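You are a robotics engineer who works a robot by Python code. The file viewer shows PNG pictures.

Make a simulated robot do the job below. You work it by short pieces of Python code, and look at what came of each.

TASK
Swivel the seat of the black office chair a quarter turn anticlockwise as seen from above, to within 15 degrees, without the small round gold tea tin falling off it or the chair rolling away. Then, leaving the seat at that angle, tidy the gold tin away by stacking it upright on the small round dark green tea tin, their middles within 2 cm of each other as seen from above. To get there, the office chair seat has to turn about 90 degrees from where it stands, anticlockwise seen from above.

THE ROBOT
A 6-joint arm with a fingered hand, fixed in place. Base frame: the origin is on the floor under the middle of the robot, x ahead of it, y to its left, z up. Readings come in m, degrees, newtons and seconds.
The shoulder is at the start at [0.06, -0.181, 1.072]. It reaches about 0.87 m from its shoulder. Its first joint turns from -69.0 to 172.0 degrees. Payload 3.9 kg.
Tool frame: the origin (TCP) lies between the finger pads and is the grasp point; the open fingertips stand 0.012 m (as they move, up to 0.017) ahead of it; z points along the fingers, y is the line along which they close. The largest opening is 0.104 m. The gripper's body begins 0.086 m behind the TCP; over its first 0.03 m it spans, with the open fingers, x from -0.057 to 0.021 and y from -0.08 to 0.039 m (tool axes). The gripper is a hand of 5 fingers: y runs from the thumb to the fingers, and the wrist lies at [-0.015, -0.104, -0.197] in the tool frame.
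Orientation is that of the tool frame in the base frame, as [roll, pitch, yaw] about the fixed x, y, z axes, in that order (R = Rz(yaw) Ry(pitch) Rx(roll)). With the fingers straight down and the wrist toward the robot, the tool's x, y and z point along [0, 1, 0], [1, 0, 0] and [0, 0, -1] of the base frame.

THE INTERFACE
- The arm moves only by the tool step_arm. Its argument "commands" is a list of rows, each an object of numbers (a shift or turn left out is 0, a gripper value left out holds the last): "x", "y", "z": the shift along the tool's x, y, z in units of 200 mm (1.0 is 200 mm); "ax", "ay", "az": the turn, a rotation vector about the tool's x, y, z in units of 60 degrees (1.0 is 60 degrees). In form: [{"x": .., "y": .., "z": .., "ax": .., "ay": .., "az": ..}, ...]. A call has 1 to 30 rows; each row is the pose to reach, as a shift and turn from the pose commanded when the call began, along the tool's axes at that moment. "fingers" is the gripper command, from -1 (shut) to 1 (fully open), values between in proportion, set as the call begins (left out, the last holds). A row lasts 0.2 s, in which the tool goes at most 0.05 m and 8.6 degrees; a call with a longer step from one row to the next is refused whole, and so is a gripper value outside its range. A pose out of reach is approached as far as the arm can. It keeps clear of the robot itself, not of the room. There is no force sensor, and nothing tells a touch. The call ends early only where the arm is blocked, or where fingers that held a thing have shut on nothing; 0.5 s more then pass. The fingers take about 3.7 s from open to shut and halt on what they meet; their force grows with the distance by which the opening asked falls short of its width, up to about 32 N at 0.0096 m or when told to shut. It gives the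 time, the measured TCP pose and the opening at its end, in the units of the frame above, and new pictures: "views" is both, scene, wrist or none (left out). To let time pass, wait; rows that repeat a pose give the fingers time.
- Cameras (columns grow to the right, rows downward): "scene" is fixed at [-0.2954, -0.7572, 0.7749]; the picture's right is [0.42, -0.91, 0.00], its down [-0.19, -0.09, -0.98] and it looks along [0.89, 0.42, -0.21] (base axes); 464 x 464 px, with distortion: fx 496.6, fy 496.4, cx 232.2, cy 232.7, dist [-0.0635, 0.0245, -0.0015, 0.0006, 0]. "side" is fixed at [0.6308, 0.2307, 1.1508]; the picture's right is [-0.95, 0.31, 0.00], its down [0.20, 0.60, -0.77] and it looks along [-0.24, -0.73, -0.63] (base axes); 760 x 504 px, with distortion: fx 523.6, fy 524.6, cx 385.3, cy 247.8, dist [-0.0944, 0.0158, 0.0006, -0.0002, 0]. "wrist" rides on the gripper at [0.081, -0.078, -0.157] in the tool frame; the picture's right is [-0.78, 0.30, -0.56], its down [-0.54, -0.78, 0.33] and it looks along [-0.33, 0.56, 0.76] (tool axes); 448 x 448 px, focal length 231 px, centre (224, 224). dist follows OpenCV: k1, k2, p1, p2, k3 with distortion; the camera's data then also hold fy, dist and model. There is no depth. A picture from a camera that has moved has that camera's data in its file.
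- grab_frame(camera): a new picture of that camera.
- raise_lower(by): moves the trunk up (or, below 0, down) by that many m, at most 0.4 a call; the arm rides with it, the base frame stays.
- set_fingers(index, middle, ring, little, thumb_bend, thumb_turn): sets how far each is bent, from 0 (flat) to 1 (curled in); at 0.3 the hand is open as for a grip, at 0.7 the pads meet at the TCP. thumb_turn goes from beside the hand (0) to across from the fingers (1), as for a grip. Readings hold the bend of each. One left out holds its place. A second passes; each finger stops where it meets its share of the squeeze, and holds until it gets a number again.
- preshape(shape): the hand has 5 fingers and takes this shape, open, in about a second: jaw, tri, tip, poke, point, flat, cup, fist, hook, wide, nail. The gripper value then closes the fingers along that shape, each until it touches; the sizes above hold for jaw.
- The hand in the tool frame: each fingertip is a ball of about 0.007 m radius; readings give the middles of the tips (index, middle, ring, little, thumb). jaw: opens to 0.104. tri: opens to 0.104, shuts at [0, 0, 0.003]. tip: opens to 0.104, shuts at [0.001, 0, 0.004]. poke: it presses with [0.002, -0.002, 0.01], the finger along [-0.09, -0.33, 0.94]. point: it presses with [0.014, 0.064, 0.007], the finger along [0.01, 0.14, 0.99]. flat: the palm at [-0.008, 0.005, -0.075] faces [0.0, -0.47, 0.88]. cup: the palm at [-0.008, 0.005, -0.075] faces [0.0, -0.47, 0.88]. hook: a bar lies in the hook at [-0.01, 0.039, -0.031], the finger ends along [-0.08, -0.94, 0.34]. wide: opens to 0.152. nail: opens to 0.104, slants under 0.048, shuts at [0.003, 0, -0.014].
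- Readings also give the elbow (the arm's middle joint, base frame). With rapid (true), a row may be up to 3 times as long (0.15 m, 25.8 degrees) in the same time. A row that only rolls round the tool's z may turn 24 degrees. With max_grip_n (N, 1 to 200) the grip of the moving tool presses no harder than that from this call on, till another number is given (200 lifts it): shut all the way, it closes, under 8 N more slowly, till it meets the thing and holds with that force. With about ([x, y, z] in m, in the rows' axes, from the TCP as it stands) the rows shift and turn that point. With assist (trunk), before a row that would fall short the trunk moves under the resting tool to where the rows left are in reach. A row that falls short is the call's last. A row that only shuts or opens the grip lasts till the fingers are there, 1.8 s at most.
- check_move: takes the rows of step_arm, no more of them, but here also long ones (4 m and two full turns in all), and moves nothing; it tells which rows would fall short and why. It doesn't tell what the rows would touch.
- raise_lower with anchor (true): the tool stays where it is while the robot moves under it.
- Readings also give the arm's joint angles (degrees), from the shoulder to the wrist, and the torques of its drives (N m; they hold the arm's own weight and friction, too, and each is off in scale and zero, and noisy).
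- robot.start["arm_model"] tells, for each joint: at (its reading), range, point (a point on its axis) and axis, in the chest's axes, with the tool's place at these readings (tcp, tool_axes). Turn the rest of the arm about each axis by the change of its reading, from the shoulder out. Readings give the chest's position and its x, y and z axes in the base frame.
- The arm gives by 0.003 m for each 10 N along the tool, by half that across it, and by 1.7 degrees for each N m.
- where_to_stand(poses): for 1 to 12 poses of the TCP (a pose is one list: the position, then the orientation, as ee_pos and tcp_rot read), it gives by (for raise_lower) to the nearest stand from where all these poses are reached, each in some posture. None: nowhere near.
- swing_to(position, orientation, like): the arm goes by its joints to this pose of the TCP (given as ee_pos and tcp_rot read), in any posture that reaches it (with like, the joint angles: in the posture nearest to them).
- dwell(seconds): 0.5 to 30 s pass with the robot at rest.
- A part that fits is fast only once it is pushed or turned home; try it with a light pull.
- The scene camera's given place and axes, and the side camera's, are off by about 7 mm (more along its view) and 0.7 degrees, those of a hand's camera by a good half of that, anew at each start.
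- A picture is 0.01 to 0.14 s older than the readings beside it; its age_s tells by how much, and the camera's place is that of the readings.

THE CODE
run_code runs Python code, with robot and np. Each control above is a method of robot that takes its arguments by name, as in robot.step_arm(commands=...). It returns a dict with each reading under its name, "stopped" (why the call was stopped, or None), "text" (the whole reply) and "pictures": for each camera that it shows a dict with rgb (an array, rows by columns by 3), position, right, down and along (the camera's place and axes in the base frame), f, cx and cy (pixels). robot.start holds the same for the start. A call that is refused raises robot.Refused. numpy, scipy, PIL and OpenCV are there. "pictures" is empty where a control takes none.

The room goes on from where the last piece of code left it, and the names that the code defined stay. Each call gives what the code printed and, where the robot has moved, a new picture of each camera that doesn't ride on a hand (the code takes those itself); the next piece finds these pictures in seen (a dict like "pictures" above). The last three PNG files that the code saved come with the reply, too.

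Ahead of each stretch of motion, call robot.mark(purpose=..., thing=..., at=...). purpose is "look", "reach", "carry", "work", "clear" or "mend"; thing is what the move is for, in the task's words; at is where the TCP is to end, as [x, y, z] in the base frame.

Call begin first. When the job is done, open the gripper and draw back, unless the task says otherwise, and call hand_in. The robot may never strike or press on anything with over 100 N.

Request:
begin()

```text
The code runs in /workdir/runs/start0.
t: 0.0
ee_pos: [0.4002, -0.3137, 0.7427]
tcp_rot: [-179.8, -0.1, 89.9]
opening: 0.1039
shape: jaw
bend: [0.3, 0.3, 0.3, 0.3, 0.3, 0.97]
fingertips: [[0.0063, 0.0575, 0.0033], [-0.0114, 0.0586, 0.0044], [-0.0276, 0.0588, 0.0006], [-0.0427, 0.0575, -0.0188], [-0.0003, -0.0589, 0.0023]]
joint angles: [-13.9, 60.4, 0.0, 140.3, 26.3, -67.5, 46.4]
joint torques: [4.65, 10.04, -0.97, 4.38, -1.26, 0.5, -0.06]
elbow: [0.0185, -0.4662, 0.9104]
trunk travel left (down, up): [-0.186, 0.271]
chest position: [0.0222, -0.0041, 1.0784]
chest axes: [[0.9815, 0.0007, -0.1913], [0.0, 1.0, 0.0035], [0.1913, -0.0034, 0.9815]]
at 0 s; pictures: scene, side
```

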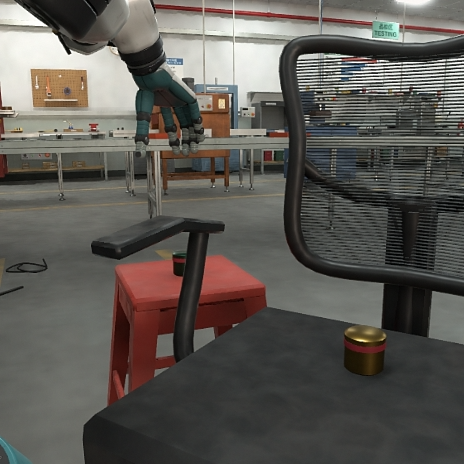

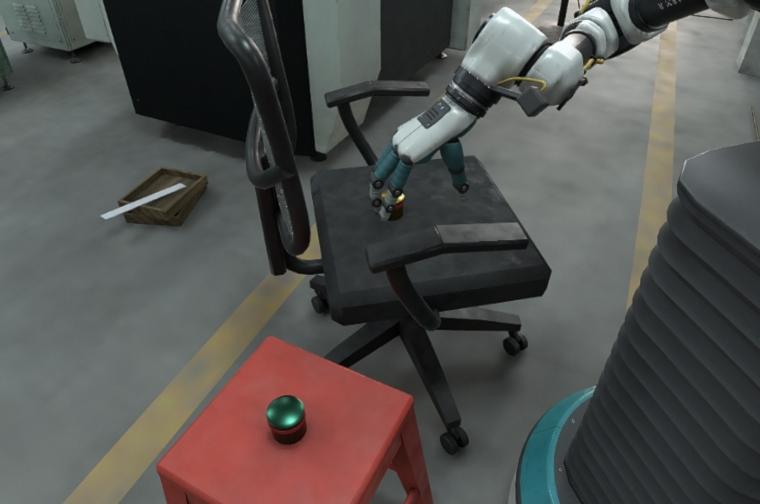

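```python
import json, cv2
from PIL import Image
s=robot.start
print(s.keys())
for k,v in s.items():
    if k not in('pictures','text'): print(k,v)
for c,p in s['pictures'].items():
    print(c,{k:v for k,v in p.items() if k!='rgb'})
w=robot.grab_frame(camera='wrist')
print(w.keys(), w['pictures'].keys())
pw=w['pictures']['wrist']
print({k:v for k,v in pw.items() if k!='rgb'})
def sv(p,name,sc=2,crop=None):
    im=Image.fromarray(np.asarray(p['rgb']).astype(np.uint8))
    if crop: im=im.crop(crop)
    im.resize((int(im.width*sc),int(im.height*sc)),Image.LANCZOS).save(name)
sv(s['pictures']['scene'],'a.png',2);sv(s['pictures']['side'],'b.png',2);sv(pw,'c.png',2)
```

```text
dict_keys(['stopped', 'text', 't', 'ee_pos', 'tcp_rot', 'opening', 'shape', 'bend', 'fingertips', 'joint angles', 'joint torques', 'elbow', 'trunk travel left (down, up)', 'chest position', 'chest axes', 'pictures', 'arm_model'])
stopped None
t 0.0
ee_pos [0.4002, -0.3137, 0.7427]
tcp_rot [-179.8, -0.1, 89.9]
opening 0.1039
shape jaw
bend [0.3, 0.3, 0.3, 0.3, 0.3, 0.97]
fingertips [[0.0063, 0.0575, 0.0033], [-0.0114, 0.0586, 0.0044], [-0.0276, 0.0588, 0.0006], [-0.0427, 0.0575, -0.0188], [-0.0003, -0.0589, 0.0023]]
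joint angles [-13.9, 60.4, 0.0, 140.3, 26.3, -67.5, 46.4]
joint torques [4.65, 10.04, -0.97, 4.38, -1.26, 0.5, -0.06]
elbow [0.0185, -0.4662, 0.9104]
trunk travel left (down, up) [-0.186, 0.271]
chest position [0.0222, -0.0041, 1.0784]
chest axes [[0.9815, 0.0007, -0.1913], [0.0, 1.0, 0.0035], [0.1913, -0.0034, 0.9815]]
arm_model {'at': [-13.93, 60.39, 0.0, 140.3, 26.27, -67.47, 46.37], 'range': [[-66.0, 170.0], [-23.0, 147.0], [0.0, 0.0], [2.0, 144.0], [-164.0, 164.0], [-115.0, 115.0], [-172.0, 172.0]], 'point': [[0.0388, -0.1079, 0.0013], [0.0387, -0.1776, 0.0015], [0.0269, -0.2641, -0.0458], [0.0283, -0.4659, -0.1634], [0.1174, -0.4176, -0.1573], [0.2939, -0.3221, -0.0798], [0.3348, -0.3224, -0.1166]], 'axis': [[-0.0007, -1.0, 0.0034], [-0.9708, 0.0015, 0.2398], [0.0, 0.0, 0.0], [0.2081, -0.4913, 0.8458], [0.7117, 0.6692, 0.2136], [0.4836, -0.6873, 0.5419], [0.7433, -0.0044, -0.669]], 'slides': [False, False, False, False, False, False, False], 'tcp': [0.4341, -0.3082, -0.2535], 'tool_axes': [[0.0009, 1.0, -0.0057], [0.9816, 0.0003, 0.191], [0.191, -0.0057, -0.9816]]}
scene {'position': array([-0.2954, -0.7572,  0.7749]), 'right': array([ 0.4242, -0.9056,  0.    ]), 'down': array([-0.1861, -0.0872, -0.9787]), 'along': array([ 0.8863,  0.4151, -0.2055]), 'f': 496.6, 'cx': 232.2, 'cy': 232.7, 'fy': 496.4, 'dist': array([-0.0635,  0.0245, -0.0015,  0.0006,  0.    ]), 'model': 'radial', 'age_s': 0.021}
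wrist {'position': array([ 0.3216, -0.2319,  0.9012]), 'right': array([ 0.2973, -0.7772,  0.5546]), 'down': array([-0.7772, -0.5344, -0.3322]), 'along': array([ 0.5546, -0.3322, -0.7629]), 'f': 230.7, 'cx': 224.0, 'cy': 224.0, 'age_s': 0.041}
side {'position': array([0.6308, 0.2307, 1.1508]), 'right': array([-0.9503,  0.3112,  0.    ]), 'down': array([ 0.1975,  0.6031, -0.7728]), 'along': array([-0.2405, -0.7345, -0.6346]), 'f': 523.6, 'cx': 385.3, 'cy': 247.8, 'fy': 524.6, 'dist': array([-0.0944,  0.0158,  0.0006, -0.0002,  0.    ]), 'model': 'radial', 'age_s': 0.045}
dict_keys(['stopped', 'text', 'taken', 'pictures']) dict_keys(['wrist'])
{'position': array([ 0.3216, -0.2319,  0.9012]), 'right': array([ 0.2973, -0.7772,  0.5546]), 'down': array([-0.7772, -0.5344, -0.3322]), 'along': array([ 0.5546, -0.3322, -0.7629]), 'f': 230.7, 'cx': 224.0, 'cy': 224.0, 'age_s': 0.041}
at 0 s; pictures: a.png, b.png, c.png
```

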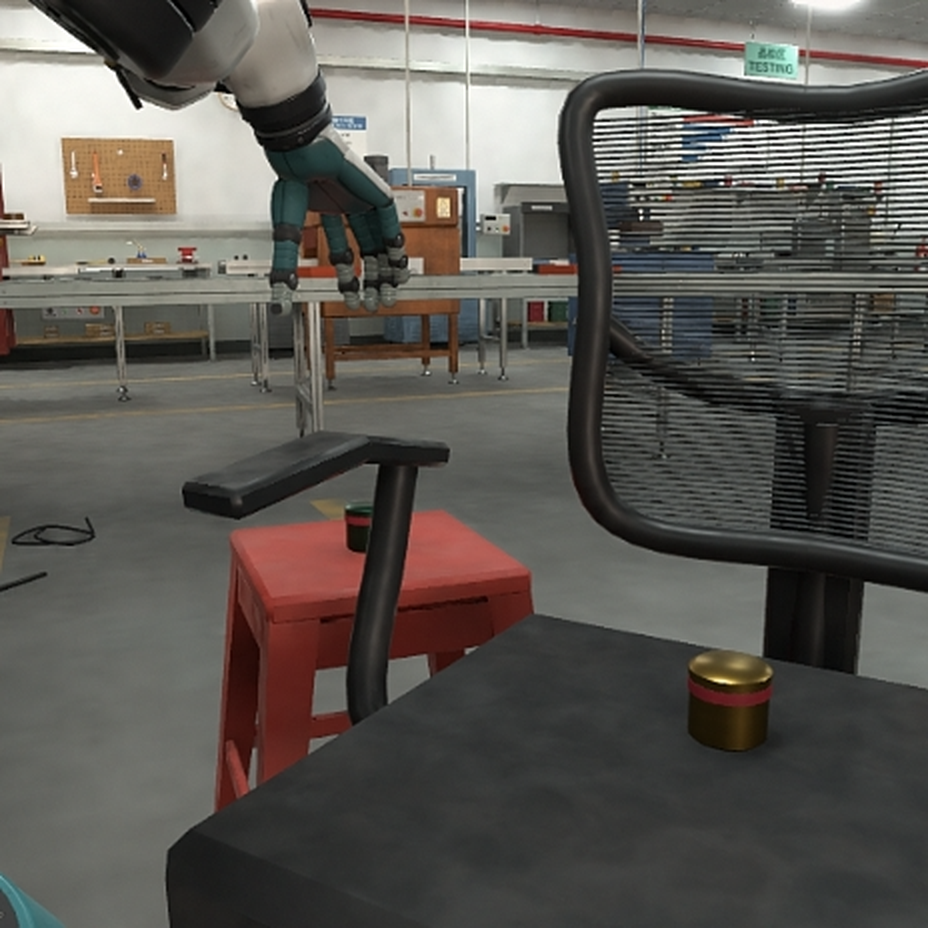

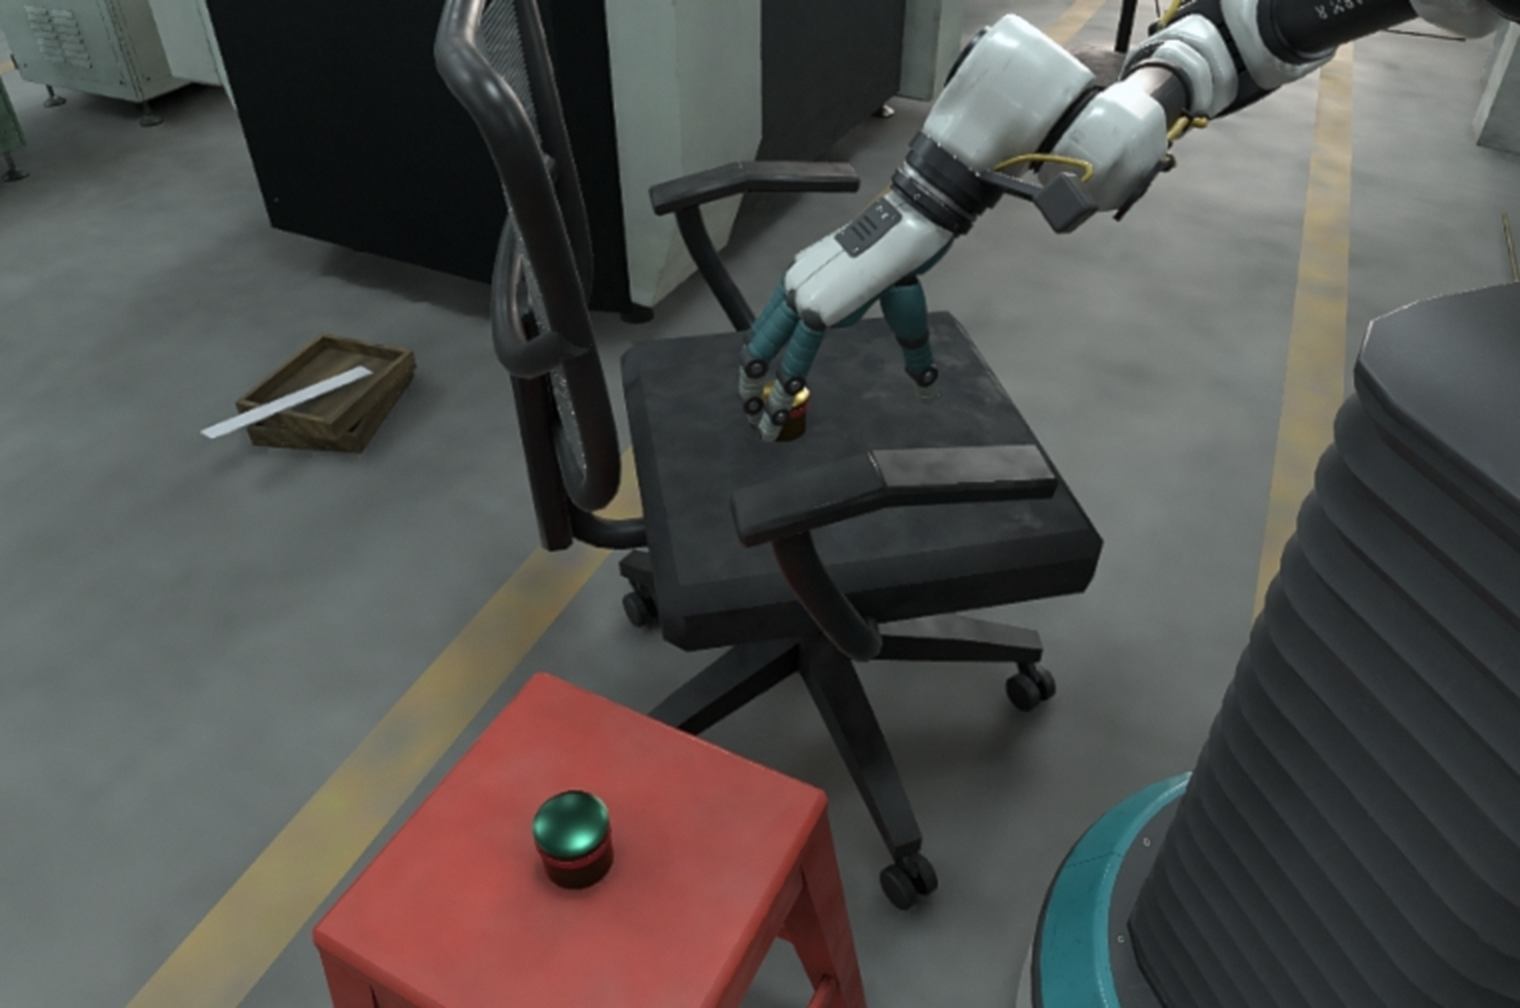

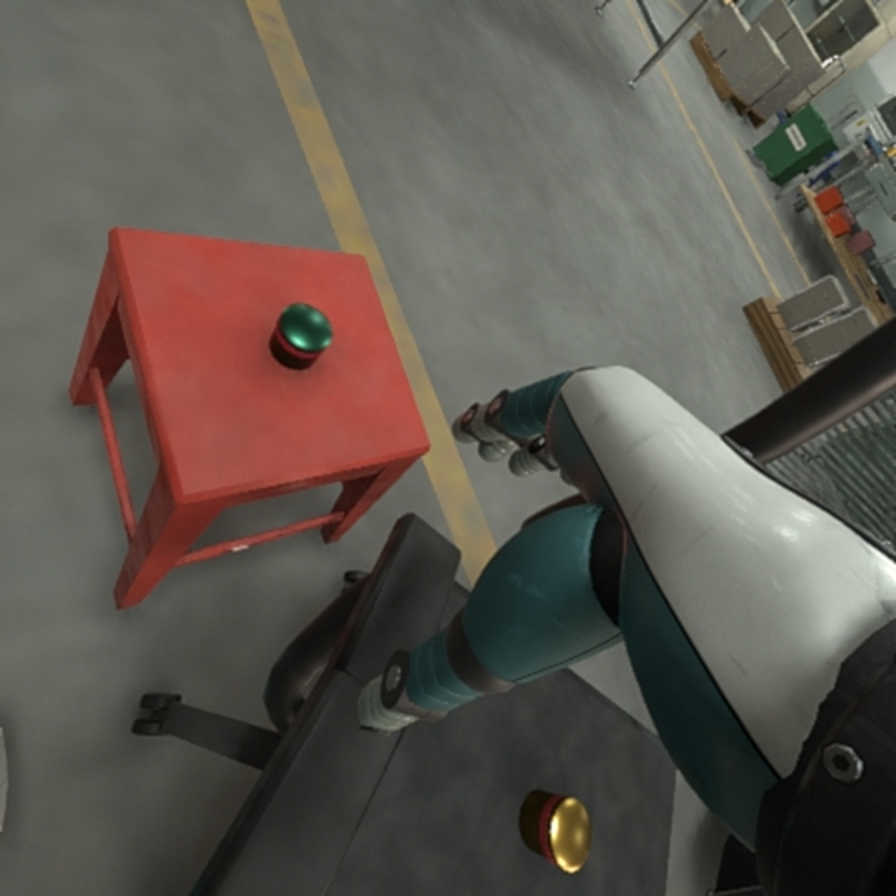

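```python
from scipy.spatial.transform import Rotation as Rot
from scipy.optimize import least_squares
P0=dict(s['pictures'])
def KD(p):
    K=np.array([[p['f'],0,p['cx']],[0,p.get('fy',p['f']),p['cy']],[0,0,1.]])
    return K,np.array(p.get('dist',np.zeros(5)),float)
def Rc(p):
    M=np.array([p['right'],p['down'],p['along']],float)
    U,_,Vt=np.linalg.svd(M);return U@Vt
def ray(p,u,v):
    K,D=KD(p)
    x=cv2.undistortPoints(np.array([[[u,v]]],float),K,D)[0,0]
    d=Rc(p).T@np.array([x[0],x[1],1]);return np.array(p['position'],float),d/np.linalg.norm(d)
def proj(p,X):
    K,D=KD(p);X=np.atleast_2d(np.array(X,float))
    Y=(X-p['position'])@Rc(p).T
    return cv2.projectPoints(Y,np.zeros(3),np.zeros(3),K,D)[0][:,0]
def atz(p,u,v,z):
    o,d=ray(p,u,v);return o+d*(z-o[2])/d[2]
def tri(*obs):
    A=np.zeros((3,3));b=np.zeros(3);rs=[]
    for p,u,v in obs:
        o,d=ray(p,u,v);M=np.eye(3)-np.outer(d,d);A+=M;b+=M@o;rs.append((o,M))
    X=np.linalg.solve(A,b)
    return X.round(4),[round(float(np.linalg.norm(M@(X-o))),4) for o,M in rs]
from PIL import ImageDraw
def crop(p,name,box,sc=6,gam=0.6,pts=(),step=10):
    a=(255*(np.asarray(p['rgb'])/255.)**gam).astype(np.uint8)
    im=Image.fromarray(a).crop(box);im=im.resize((im.width*sc,im.height*sc),Image.BICUBIC)
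    d=ImageDraw.Draw(im)
    for u in range((box[0]//step+1)*step,box[2],step):
        x=(u-box[0]+.5)*sc;d.line([x,0,x,6],fill='yellow');d.text((x-8,8),str(u),fill='yellow')
    for v in range((box[1]//step+1)*step,box[3],step):
        y=(v-box[1]+.5)*sc;d.line([0,y,6,y],fill='yellow');d.text((8,y-5),str(v),fill='yellow')
    for u in range((box[0]//step+1)*step,box[2],step):
        for v in range((box[1]//step+1)*step,box[3],step):
            x=(u-box[0]+.5)*sc;y=(v-box[1]+.5)*sc;d.point([x,y],fill='yellow')
    for q in pts:
        x=(q[0]-box[0]+.5)*sc;y=(q[1]-box[1]+.5)*sc;d.ellipse([x-1.5,y-1.5,x+1.5,y+1.5],fill='cyan')
    im.save(name)
crop(P0['scene'],'a.png',(70,190,290,380),5)
crop(P0['side'],'b.png',(290,140,570,360),4)
crop(P0['wrist'],'c.png',(60,230,360,448),4)
```

```text
at 0 s; pictures: a.png, b.png, c.png
```

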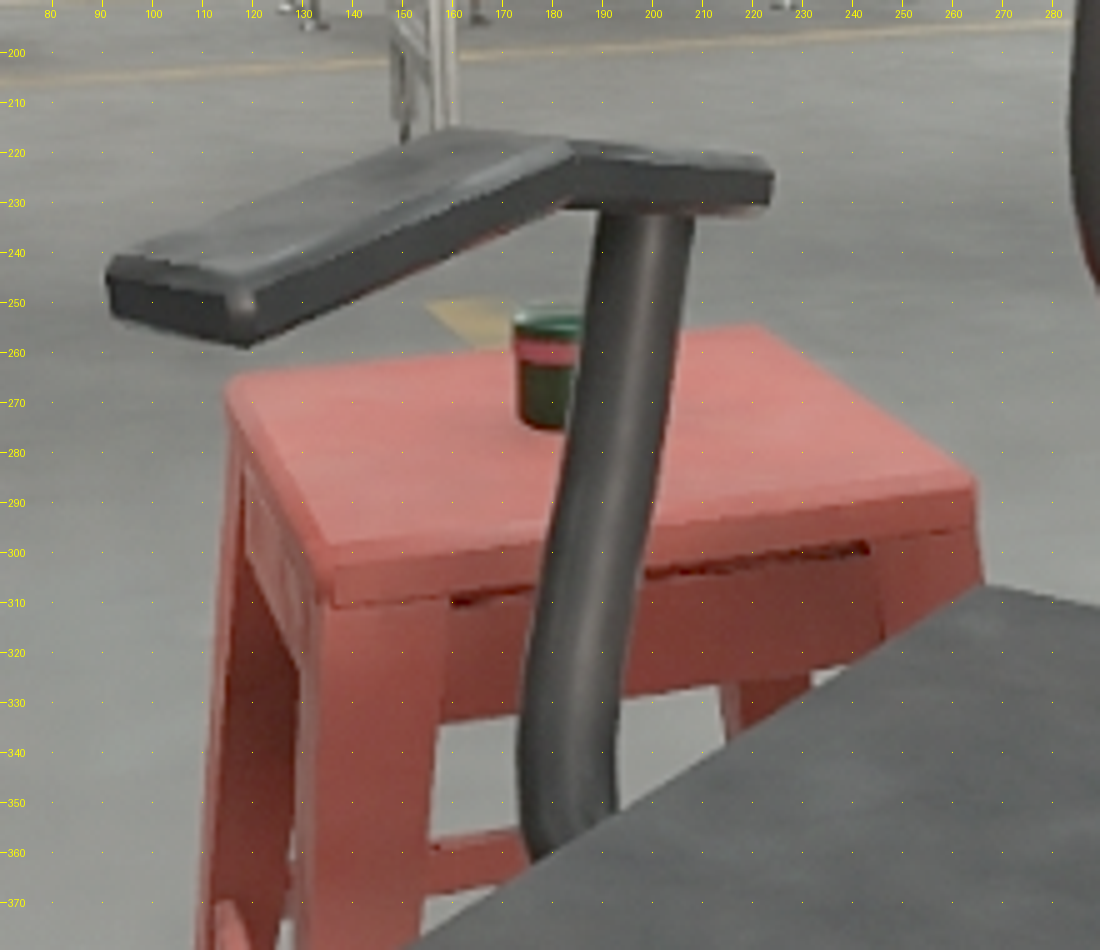

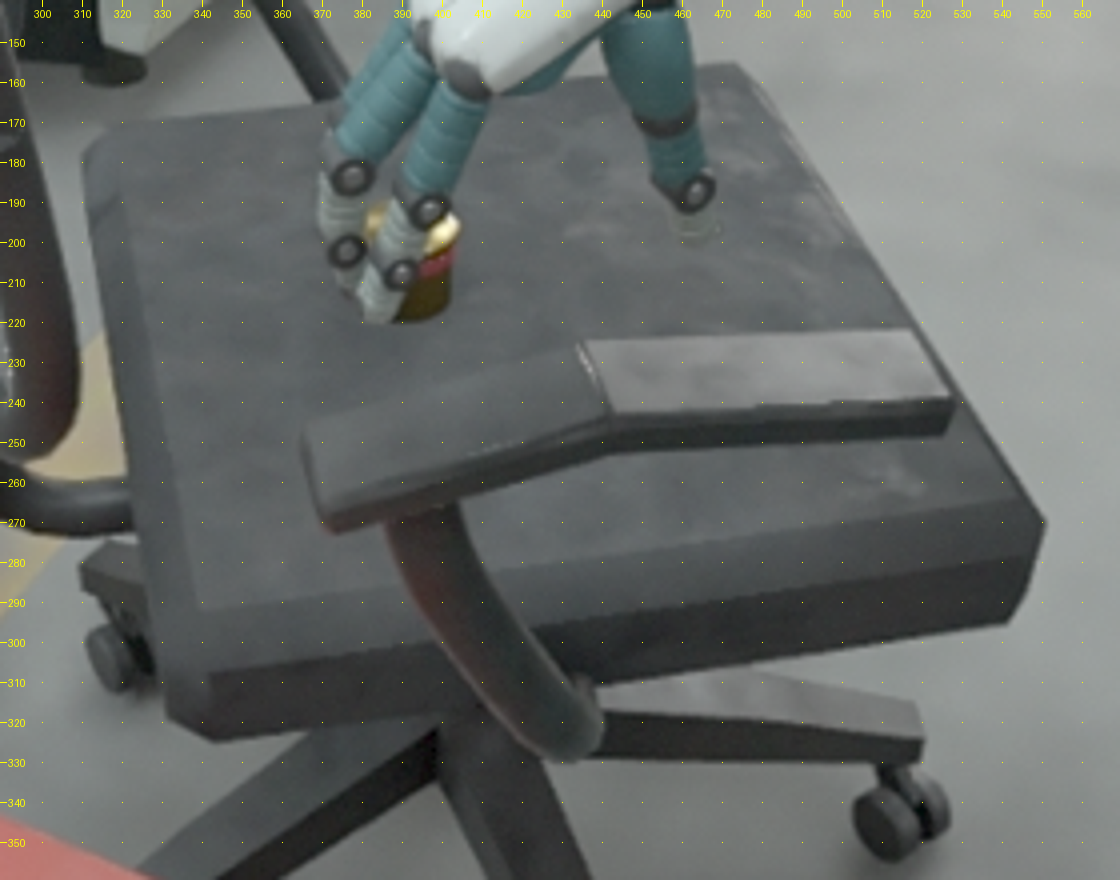

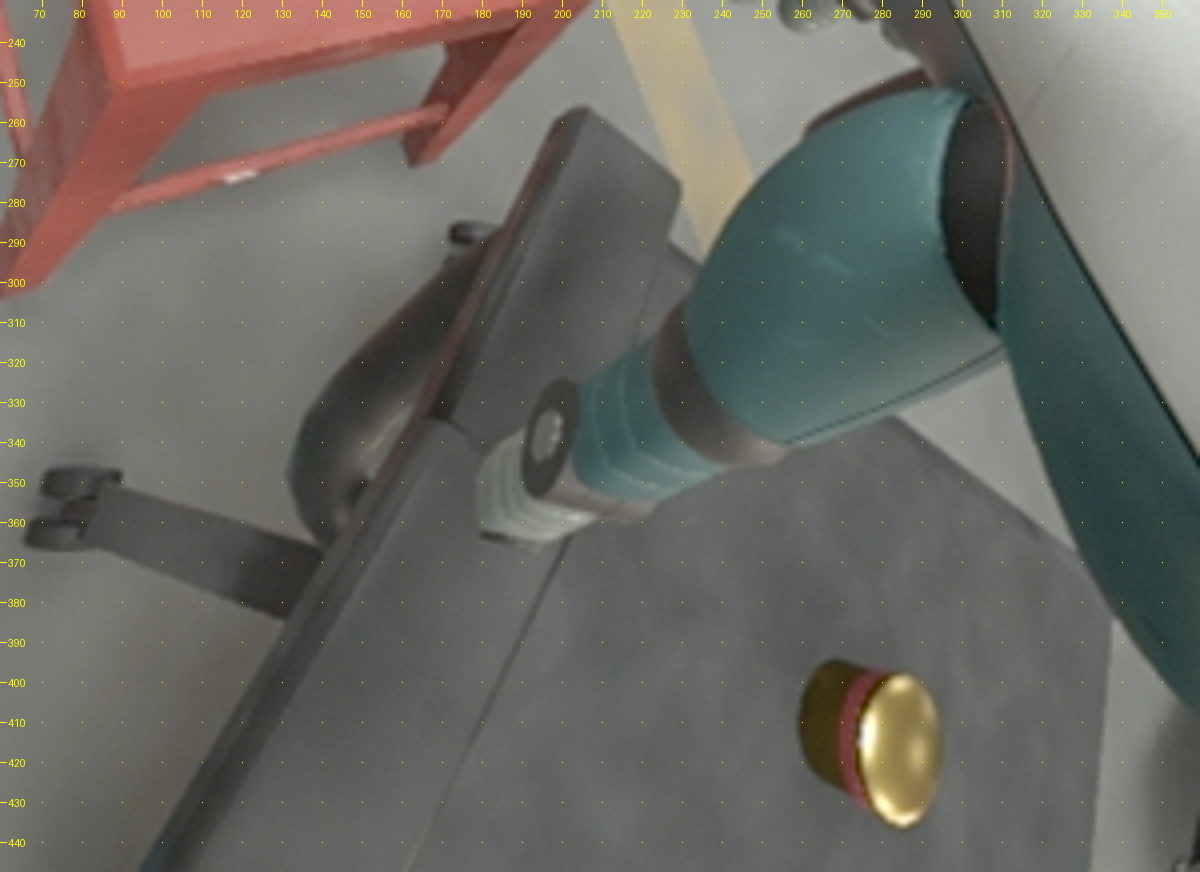

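```python
SC,SD,W0=P0['scene'],P0['side'],P0['wrist']
print('gold top',tri((SC,365,332),(SD,393,195),(W0,284.5,417)))
print('green top',tri((SC,184,253.5),(SD,285.3,412),(W0,152.5,163)))
print('stool c1',tri((SC,135,300),(SD,412,397),(W0,90,249)))
print('stool c2',tri((SC,263,285),(SD,270,337),(W0,213,223)))
print('stool c3',tri((SC,221,255),(SD,158,466),(W0,181,127.5)))
print('stool c4',tri((SC,116,265),(W0,57,115)))
print('arm rear inner top',tri((SC,223,222),(SD,365.5,246),(W0,229.5,276)))
print('arm rear outer top',tri((SD,371,265),(W0,205,257)))
print('arm mid inner top',tri((SC,184,218.5),(SD,434.5,225)))
print('arm mid outer top',tri((SC,160,215.5),(SD,441,243),(W0,169,334)))
print('arm front inner top',tri((SC,118,246),(SD,517,222)))
print('arm front outer top',tri((SC,92,241.5),(SD,527,238.5)))
print('arm front outer bot',tri((SC,92,253),(SD,525,248)))
print('thumb',tri((SC,141,152),(SD,463,196),(W0,190,355)))
print('seat rear near',tri((SC,267,307),(SD,339,292)))
print('seat front near',tri((SC,100,411),(SD,544,263)))
crop(P0['side'],'a.png',(290,260,560,470),4)
crop(P0['side'],'b.png',(200,0,480,290),4)
crop(P0['scene'],'c.png',(60,280,464,464),3)
```

```text
gold top (array([ 0.3174, -0.6595,  0.5182]), [0.0003, 0.0058, 0.0059])
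green top (array([ 0.633 , -0.2083,  0.5049]), [0.005, 0.0041, 0.0009])
stool c1 (array([ 0.4404, -0.2091,  0.4559]), [0.0019, 0.0033, 0.0016])
stool c2 (array([ 0.6311, -0.3978,  0.4565]), [0.0035, 0.0052, 0.0022])
stool c3 (array([ 0.8228, -0.2073,  0.4572]), [0.006, 0.0033, 0.0029])
stool c4 (array([ 0.6341, -0.0144,  0.4524]), [0.0032, 0.0032])
arm rear inner top (array([ 0.4554, -0.3924,  0.62  ]), [0.0042, 0.0051, 0.0019])
arm rear outer top (array([ 0.462 , -0.348 ,  0.6193]), [0.0031, 0.0031])
arm mid inner top (array([ 0.3445, -0.3808,  0.6439]), [0.0041, 0.0041])
arm mid outer top (array([ 0.3512, -0.3327,  0.6437]), [0.0035, 0.0065, 0.003])
arm front inner top (array([ 0.2005, -0.3665,  0.6292]), [0.0024, 0.0024])
arm front outer top (array([ 0.2065, -0.3205,  0.6295]), [0.0036, 0.0036])
arm front outer bot (array([ 0.2088, -0.3173,  0.6129]), [0.0037, 0.0037])
thumb (array([ 0.334 , -0.3131,  0.7415]), [0.003, 0.0046, 0.0017])
seat rear near (array([ 0.4925, -0.4605,  0.4655]), [0.0042, 0.0042])
seat front near (array([ 0.0866, -0.4151,  0.4692]), [0.0011, 0.0011])
at 0 s; pictures: a.png, b.png, c.png
```

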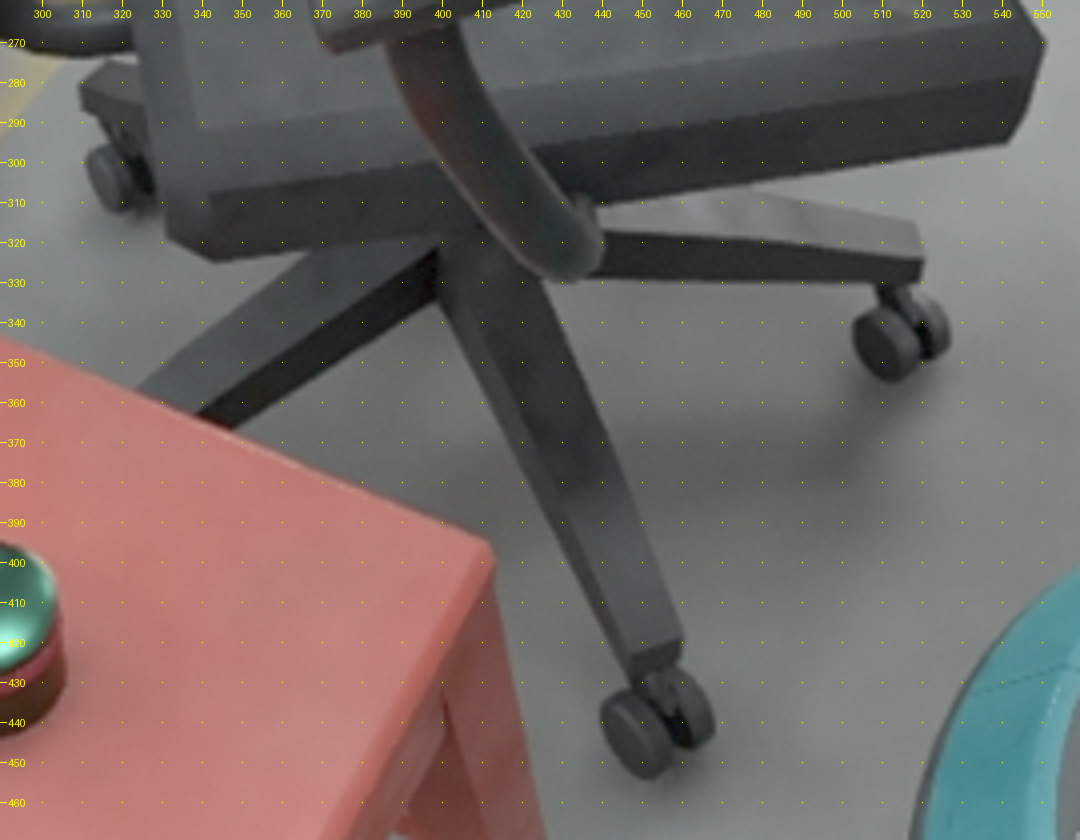

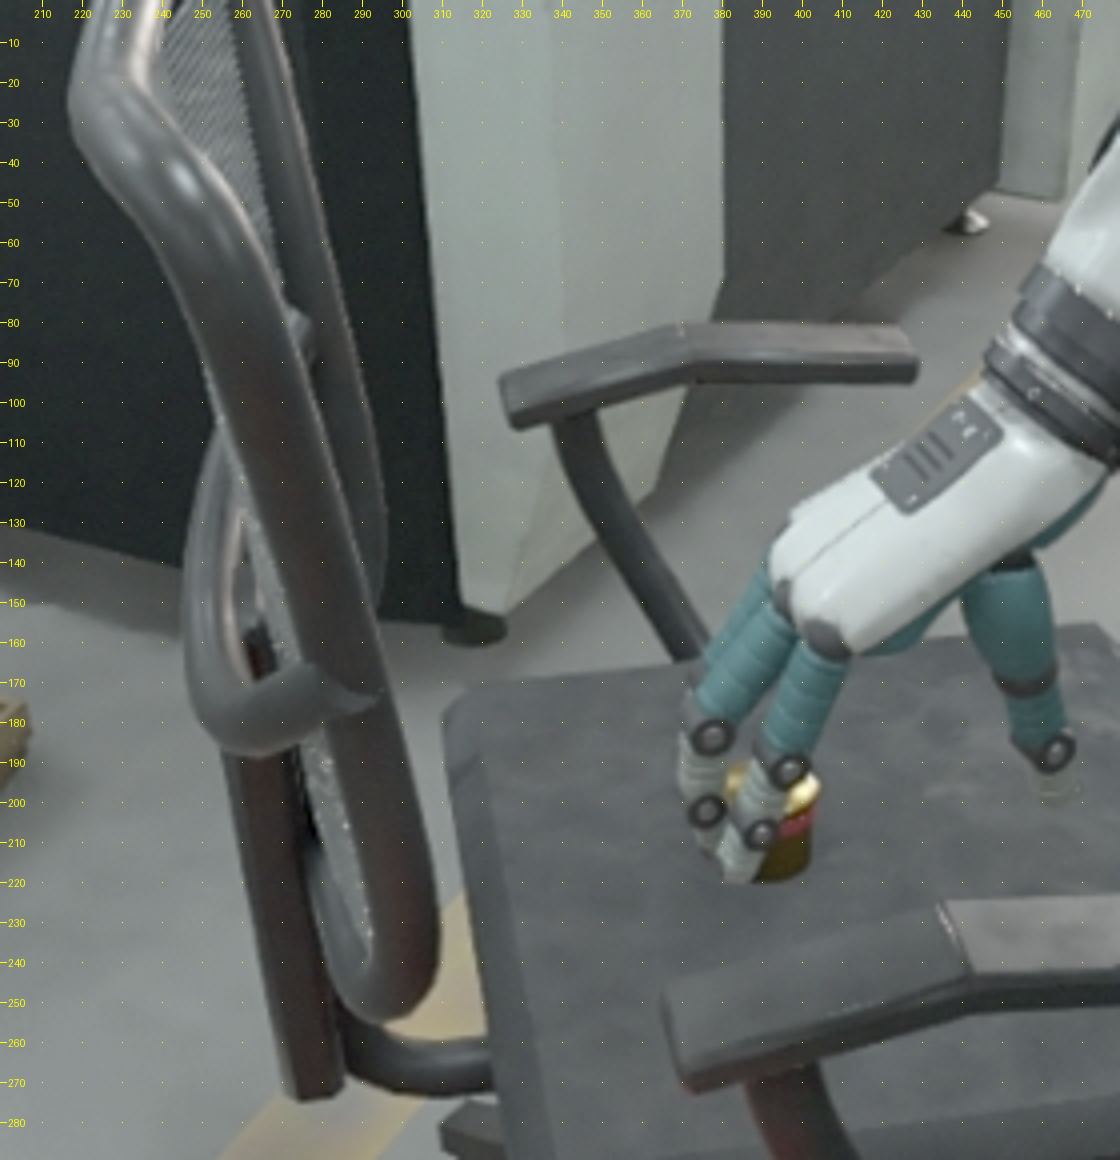

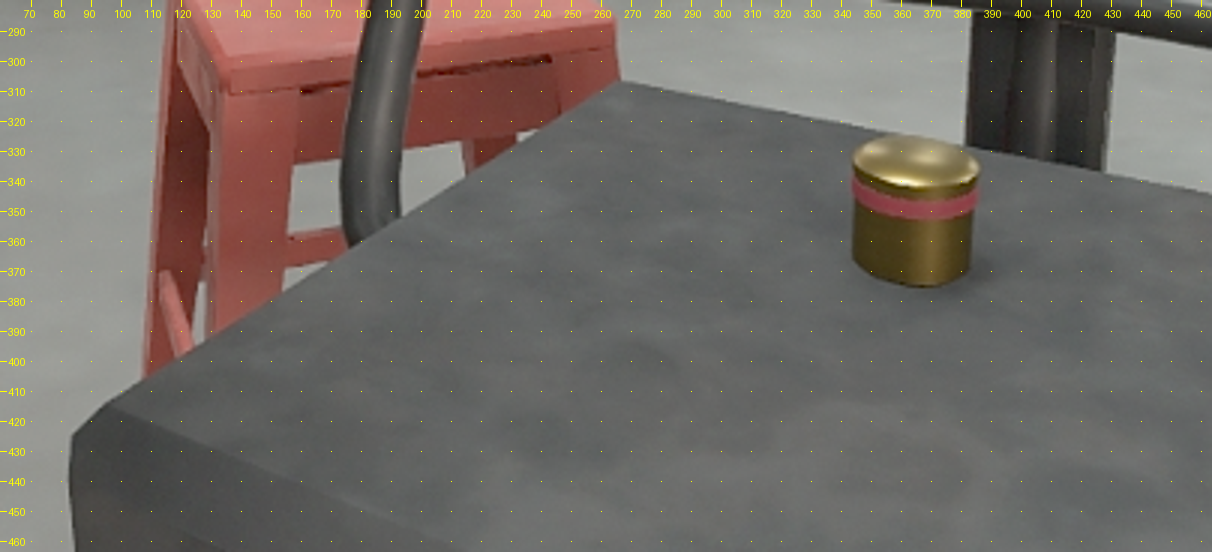

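```python
def Rt(r): return Rot.from_euler('xyz',r['tcp_rot'],degrees=True).as_matrix()
def tips(r): return np.array(r['ee_pos'])+np.array(r['fingertips'])@Rt(r).T
T=tips(s);print(T)
for c in (SC,SD,W0): print(proj(c,T).round(1).tolist())
crop(SC,'a.png',(120,100,220,170),10,pts=proj(SC,T))
crop(SD,'b.png',(360,160,480,230),10,pts=proj(SD,T))
crop(W0,'c.png',(160,180,300,380),6,pts=proj(W0,T))
print('legtip',tri((SD,454,420),(W0,84,358)))
print('wheelL',tri((SD,449,442),(W0,79,350)))
for z in (0.08,0.09,0.1):
    L=np.array([atz(SD,454,420,z),atz(SD,519,319.5,z),atz(SD,312.5,277.5,z)])
    print(z,L.round(3).tolist())
    f=lambda q:np.concatenate([q[:2]+q[2]*np.array([np.cos(q[3]+a),np.sin(q[3]+a)])-l[:2] for a,l in zip(np.radians([0,72,216]),L)])
    r=least_squares(f,[.3,-.65,.3,1.5]);print(r.x,r.fun.round(3))
for n,uv in dict(rn=(339,292),fn=(544,263),ff=(473,155.5),rf=(316,171)).items(): print(n,atz(SD,*uv,0.468))
print('far arm',atz(SD,428.5,88.5,.629),atz(SD,424.5,81,.629),atz(SD,371,88,.644),atz(SD,327.5,101,.62),atz(SD,325,93,.62))
```

```text
[[ 0.45769905 -0.30749425  0.73921031]
 [ 0.45876431 -0.32519418  0.73807558]
 [ 0.45894929 -0.34140113  0.74184658]
 [ 0.4576906  -0.3565328   0.76122462]
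 [ 0.3412919  -0.31389353  0.74060509]]
[[181.7, 149.6], [190.9, 150.4], [199.1, 148.4], [206.5, 136.9], [146.1, 151.7]]
[[383.1, 217.2], [378.3, 210.8], [374.6, 202.1], [372.1, 184.3], [460.9, 198.6]]
[[233.7, 212.1], [246.7, 221.5], [261.0, 228.6], [285.6, 231.6], [196.0, 341.5]]
legtip (array([ 0.2784, -0.3379,  0.1185]), [0.0043, 0.0043])
wheelL (array([ 0.2891, -0.3241,  0.0524]), [0.0057, 0.0057])
0.08 [[0.269, -0.362, 0.08], [-0.031, -0.595, 0.08], [0.478, -0.943, 0.08]]
[ 0.27951947 -0.6859711   0.32422728  1.60077952] [ 0.001 -0.    -0.001 -0.     0.     0.001]
0.09 [[0.272, -0.356, 0.09], [-0.025, -0.587, 0.09], [0.479, -0.932, 0.09]]
[ 0.28280001 -0.67741048  0.32119938  1.60077952] [ 0.001 -0.    -0.001 -0.     0.     0.001]
0.1 [[0.276, -0.351, 0.1], [-0.019, -0.579, 0.1], [0.481, -0.921, 0.1]]
[ 0.28608056 -0.66884986  0.31817148  1.60077952] [ 0.001 -0.    -0.001 -0.     0.     0.001]
rn [ 0.49448964 -0.46316827  0.468     ]
fn [ 0.08492458 -0.41525077  0.468     ]
ff [ 0.0333334  -0.85121478  0.468     ]
rf [ 0.44303237 -0.90217515  0.468     ]
far arm [ 0.13168372 -0.94201863  0.629     ] [ 0.12293032 -0.99166112  0.629     ] [ 0.27963302 -0.95470832  0.644     ] [ 0.38801194 -0.96691422  0.62      ] [ 0.38281701 -1.0172388   0.62      ]
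at 0 s; pictures: a.png, b.png, c.png
```

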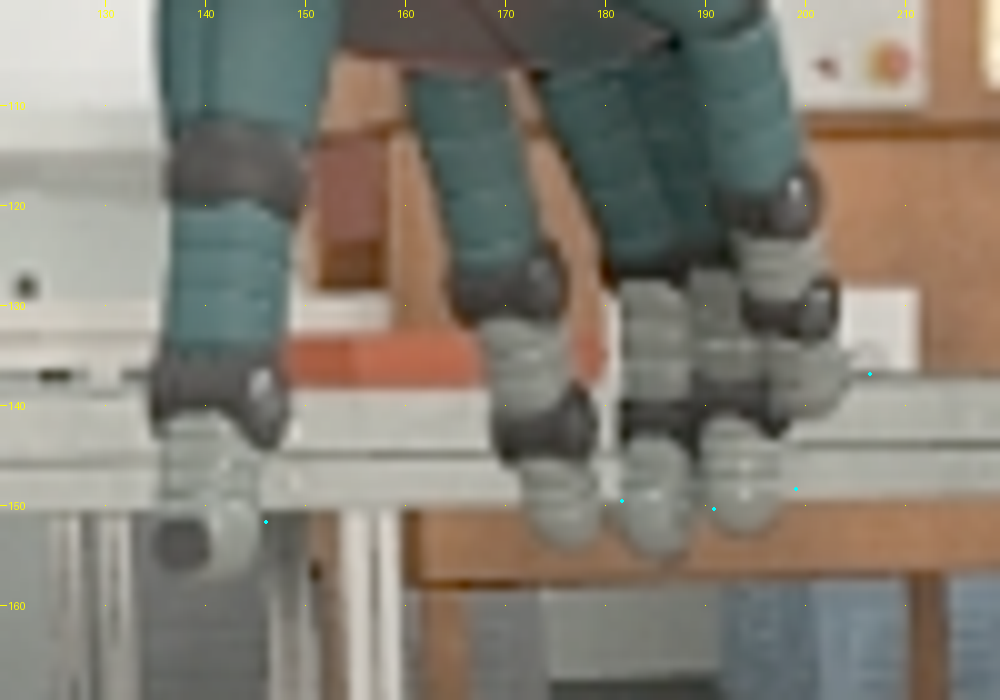

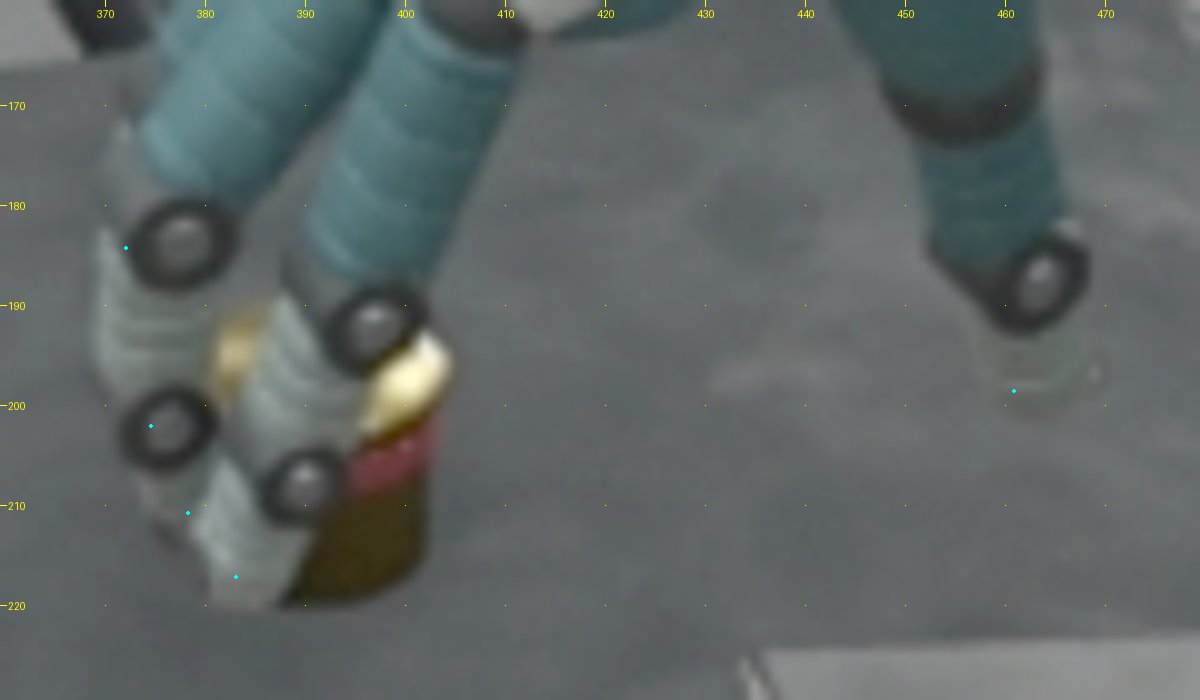

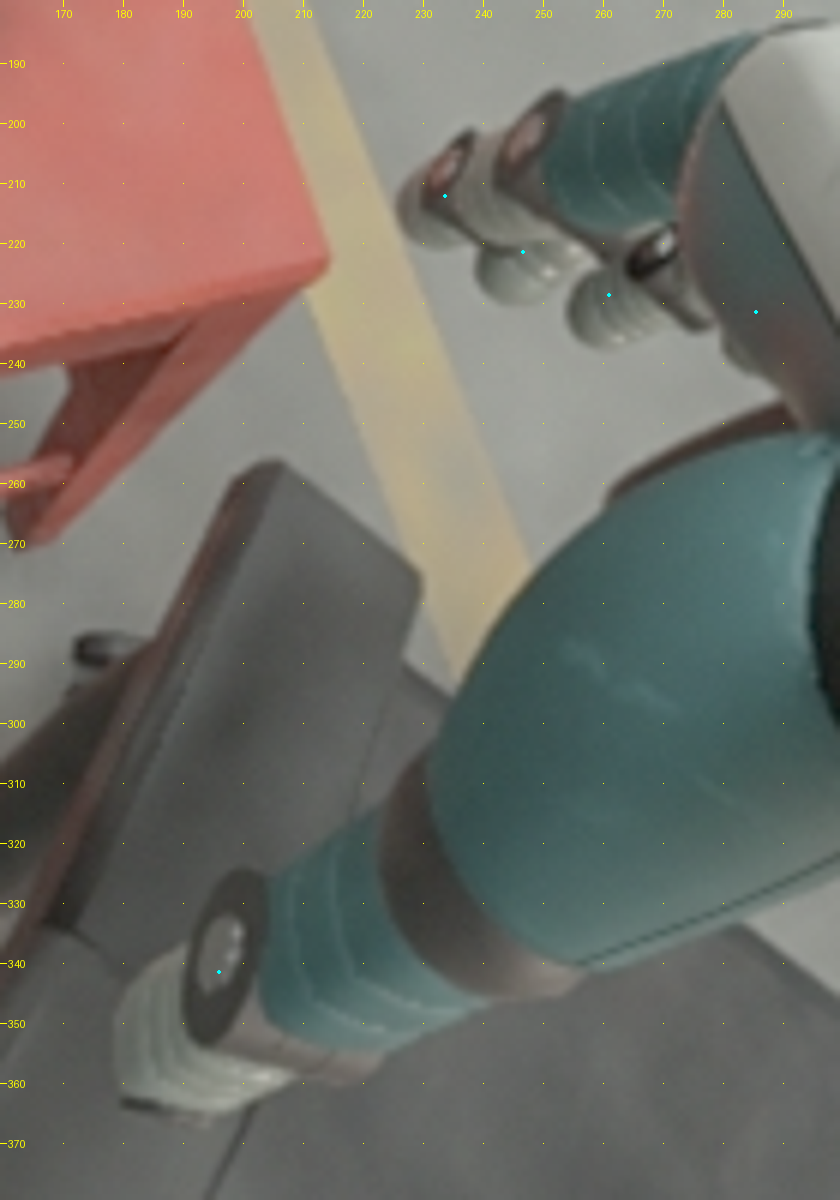

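```python
def adj(p,q):
    p=dict(p);R=Rc(p)
    p['position']=np.array(p['position'])+R.T@q[:3]
    R2=Rot.from_rotvec(q[3:]).as_matrix()@R
    p['right'],p['down'],p['along']=R2;return p
pts={
'gold':[(0,365,332.5),(1,392.5,195.5),(2,284.5,417)],
'green':[(0,184,253.5),(1,285.3,412),(2,152.5,163)],
'c1':[(0,135,300),(1,412,397),(2,90,249)],
'c2':[(0,263,285),(1,270,337),(2,213,223)],
'c3':[(0,221,255),(1,158,466),(2,181,127.5)],
'c4':[(0,116,265),(2,57,115)],
'ari':[(0,223,222),(1,365.5,246),(2,229.5,276)],
'aro':[(1,371,265),(2,205,257)],
'ami':[(0,184,218.5),(1,434.5,225)],
'amo':[(0,160,215.5),(1,441,243),(2,169,334)],
'afi':[(0,118,246),(1,517,222)],
'afo':[(0,92,241.5),(1,527,238.5)],
'afob':[(0,92,253),(1,525,248)],
'srn':[(0,267,307),(1,339,292)],
'sfn':[(0,97,413),(1,544,263)],
'leg':[(1,454,420),(2,84,358)]}
fixed=[(0,T[0],176,150.3),(0,T[1],185.3,151),(0,T[2],193.7,148.7),(0,T[3],200.7,137.2),(0,T[4],141,152.5),
(1,T[0],384.5,215),(1,T[1],379.5,209),(2,T[0],233.5,213),(2,T[1],246.5,222.5),(2,T[2],261,230)]
cams=[SC,SD,W0];names=list(pts)
def res(x):
    cs=[adj(c,x[6*i:6*i+6]) for i,c in enumerate(cams)];r=[]
    for i,k in enumerate((1,1,.55)): r+=list(x[6*i:6*i+3]/(np.array([.005,.005,.008])*k))+list(x[6*i+3:6*i+6]/(np.radians(.5)*k))
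    X=x[18:].reshape(-1,3)
    for n,Xi in zip(names,X):
        for c,u,v in pts[n]: r+=list((proj(cs[c],Xi)[0]-[u,v])/.9)
    for c,Xi,u,v in fixed: r+=list((proj(cs[c],Xi)[0]-[u,v])/.9)
    z=[X[names.index(n)][2] for n in('c1','c2','c3','c4')];r+=list((np.array(z)-np.mean(z))/.001)
    return np.array(r)
x0=np.concatenate([np.zeros(18)]+[tri(*[(cams[c],u,v) for c,u,v in pts[n]])[0] for n in names])
r=least_squares(res,x0,x_scale=.01,loss='soft_l1');Q={k:r.x[6*i:6*i+6] for i,k in enumerate(('scene','side','wrist'))}
print(Q,np.abs(r.fun).max(),r.fun.std())
XP=dict(zip(names,r.x[18:].reshape(-1,3)))
for n in names: print(n,XP[n].round(4))
sc,sd,w0=adj(SC,Q['scene']),adj(SD,Q['side']),adj(W0,Q['wrist'])
for z in (0.09,0.1,0.11,.12):
    L=np.array([atz(sd,454,420,z),atz(sd,519,319.5,z),atz(sd,312.5,277.5,z)])
    f=lambda q:np.concatenate([q[:2]+q[2]*np.array([np.cos(q[3]+a),np.sin(q[3]+a)])-l[:2] for a,l in zip(np.radians([0,72,216]),L)])
    r=least_squares(f,[.3,-.65,.3,1.5]);print(z,r.x,r.fun.round(3))
zs=(XP['srn'][2]+XP['sfn'][2])/2
S4=np.array([atz(sd,*uv,zs) for uv in [(339,292),(544,263),(473,155.5),(316,171)]]);print(S4,S4.mean(0))
print('far arm',atz(sd,428.5,88.5,XP['afi'][2]),atz(sd,371,88,XP['ami'][2]),atz(sd,327.5,101,XP['ari'][2]))
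print('wheels',atz(sd,454.5,439,.027),atz(sd,514.5,343,.027),atz(w0,77,356.5,.027))
print('back top corner',tri((sc,291,48),(sd,240,42)),'bottom corner',tri((sc,302,258),(sd,300,243)),'lumbar join',tri((sc,297,160),(sd,287,172)))
crop(sc,'a.png',(260,20,464,350),4)
crop(w0,'b.png',(30,260,220,400),6)
```

```text
{'scene': array([ 0.00016431,  0.00027472, -0.0057204 ,  0.00091295, -0.00953437,
       -0.0102981 ]), 'side': array([-0.00119464, -0.00022219,  0.00133596,  0.00485242, -0.00025394,
       -0.00233491]), 'wrist': array([ 0.00037763, -0.00064216,  0.00684103, -0.00191285, -0.00401408,
        0.01069302])} 2.2278731273768546 0.4770371860882961
gold [ 0.3221 -0.6653  0.5122]
green [ 0.6371 -0.2121  0.5013]
c1 [ 0.4441 -0.2121  0.4524]
c2 [ 0.636  -0.4024  0.4521]
c3 [ 0.8285 -0.2115  0.4522]
c4 [ 0.6345 -0.0233  0.4525]
ari [ 0.4594 -0.3959  0.6169]
aro [ 0.4647 -0.3489  0.6167]
ami [ 0.3474 -0.3833  0.6413]
amo [ 0.3549 -0.3349  0.6416]
afi [ 0.2055 -0.3653  0.6275]
afo [ 0.2119 -0.3186  0.6284]
afob [ 0.214  -0.3154  0.6116]
srn [ 0.4952 -0.4647  0.4601]
sfn [ 0.0884 -0.4126  0.4642]
leg [ 0.2789 -0.3472  0.0958]
0.09 [ 0.28704442 -0.6691754   0.31910916  1.59942709] [ 0.001  0.    -0.001 -0.001 -0.     0.001]
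0.1 [ 0.29029428 -0.66070103  0.31609905  1.59942709] [ 0.001  0.    -0.001 -0.001 -0.     0.001]
0.11 [ 0.29354415 -0.65222666  0.31308894  1.59942709] [ 0.001  0.    -0.001 -0.001 -0.     0.001]
0.12 [ 0.29679401 -0.64375229  0.31007882  1.59942709] [ 0.001  0.    -0.001 -0.001 -0.     0.001]
[[ 0.49583102 -0.46350667  0.46219542]
 [ 0.08607386 -0.4137736   0.46219542]
 [ 0.03538161 -0.84711209  0.46219542]
 [ 0.44403324 -0.90039505  0.46219542]] [ 0.26532993 -0.65619685  0.46219542]
far arm [ 0.13735579 -0.92820946  0.62754423] [ 0.28265094 -0.94453827  0.64128161] [ 0.38988313 -0.95858501  0.61691391]
wheels [ 0.27518666 -0.33740518  0.027     ] [-0.0015202  -0.55256445  0.027     ] [ 0.2727773  -0.33776094  0.027     ]
back top corner (array([ 0.5984, -0.4711,  0.9252]), [0.008, 0.008]) bottom corner (array([ 0.5475, -0.5157,  0.5474]), [0.0053, 0.0053]) lumbar join (array([ 0.558 , -0.495 ,  0.7181]), [0.0015, 0.0015])
at 0 s; pictures: a.png, b.png
```

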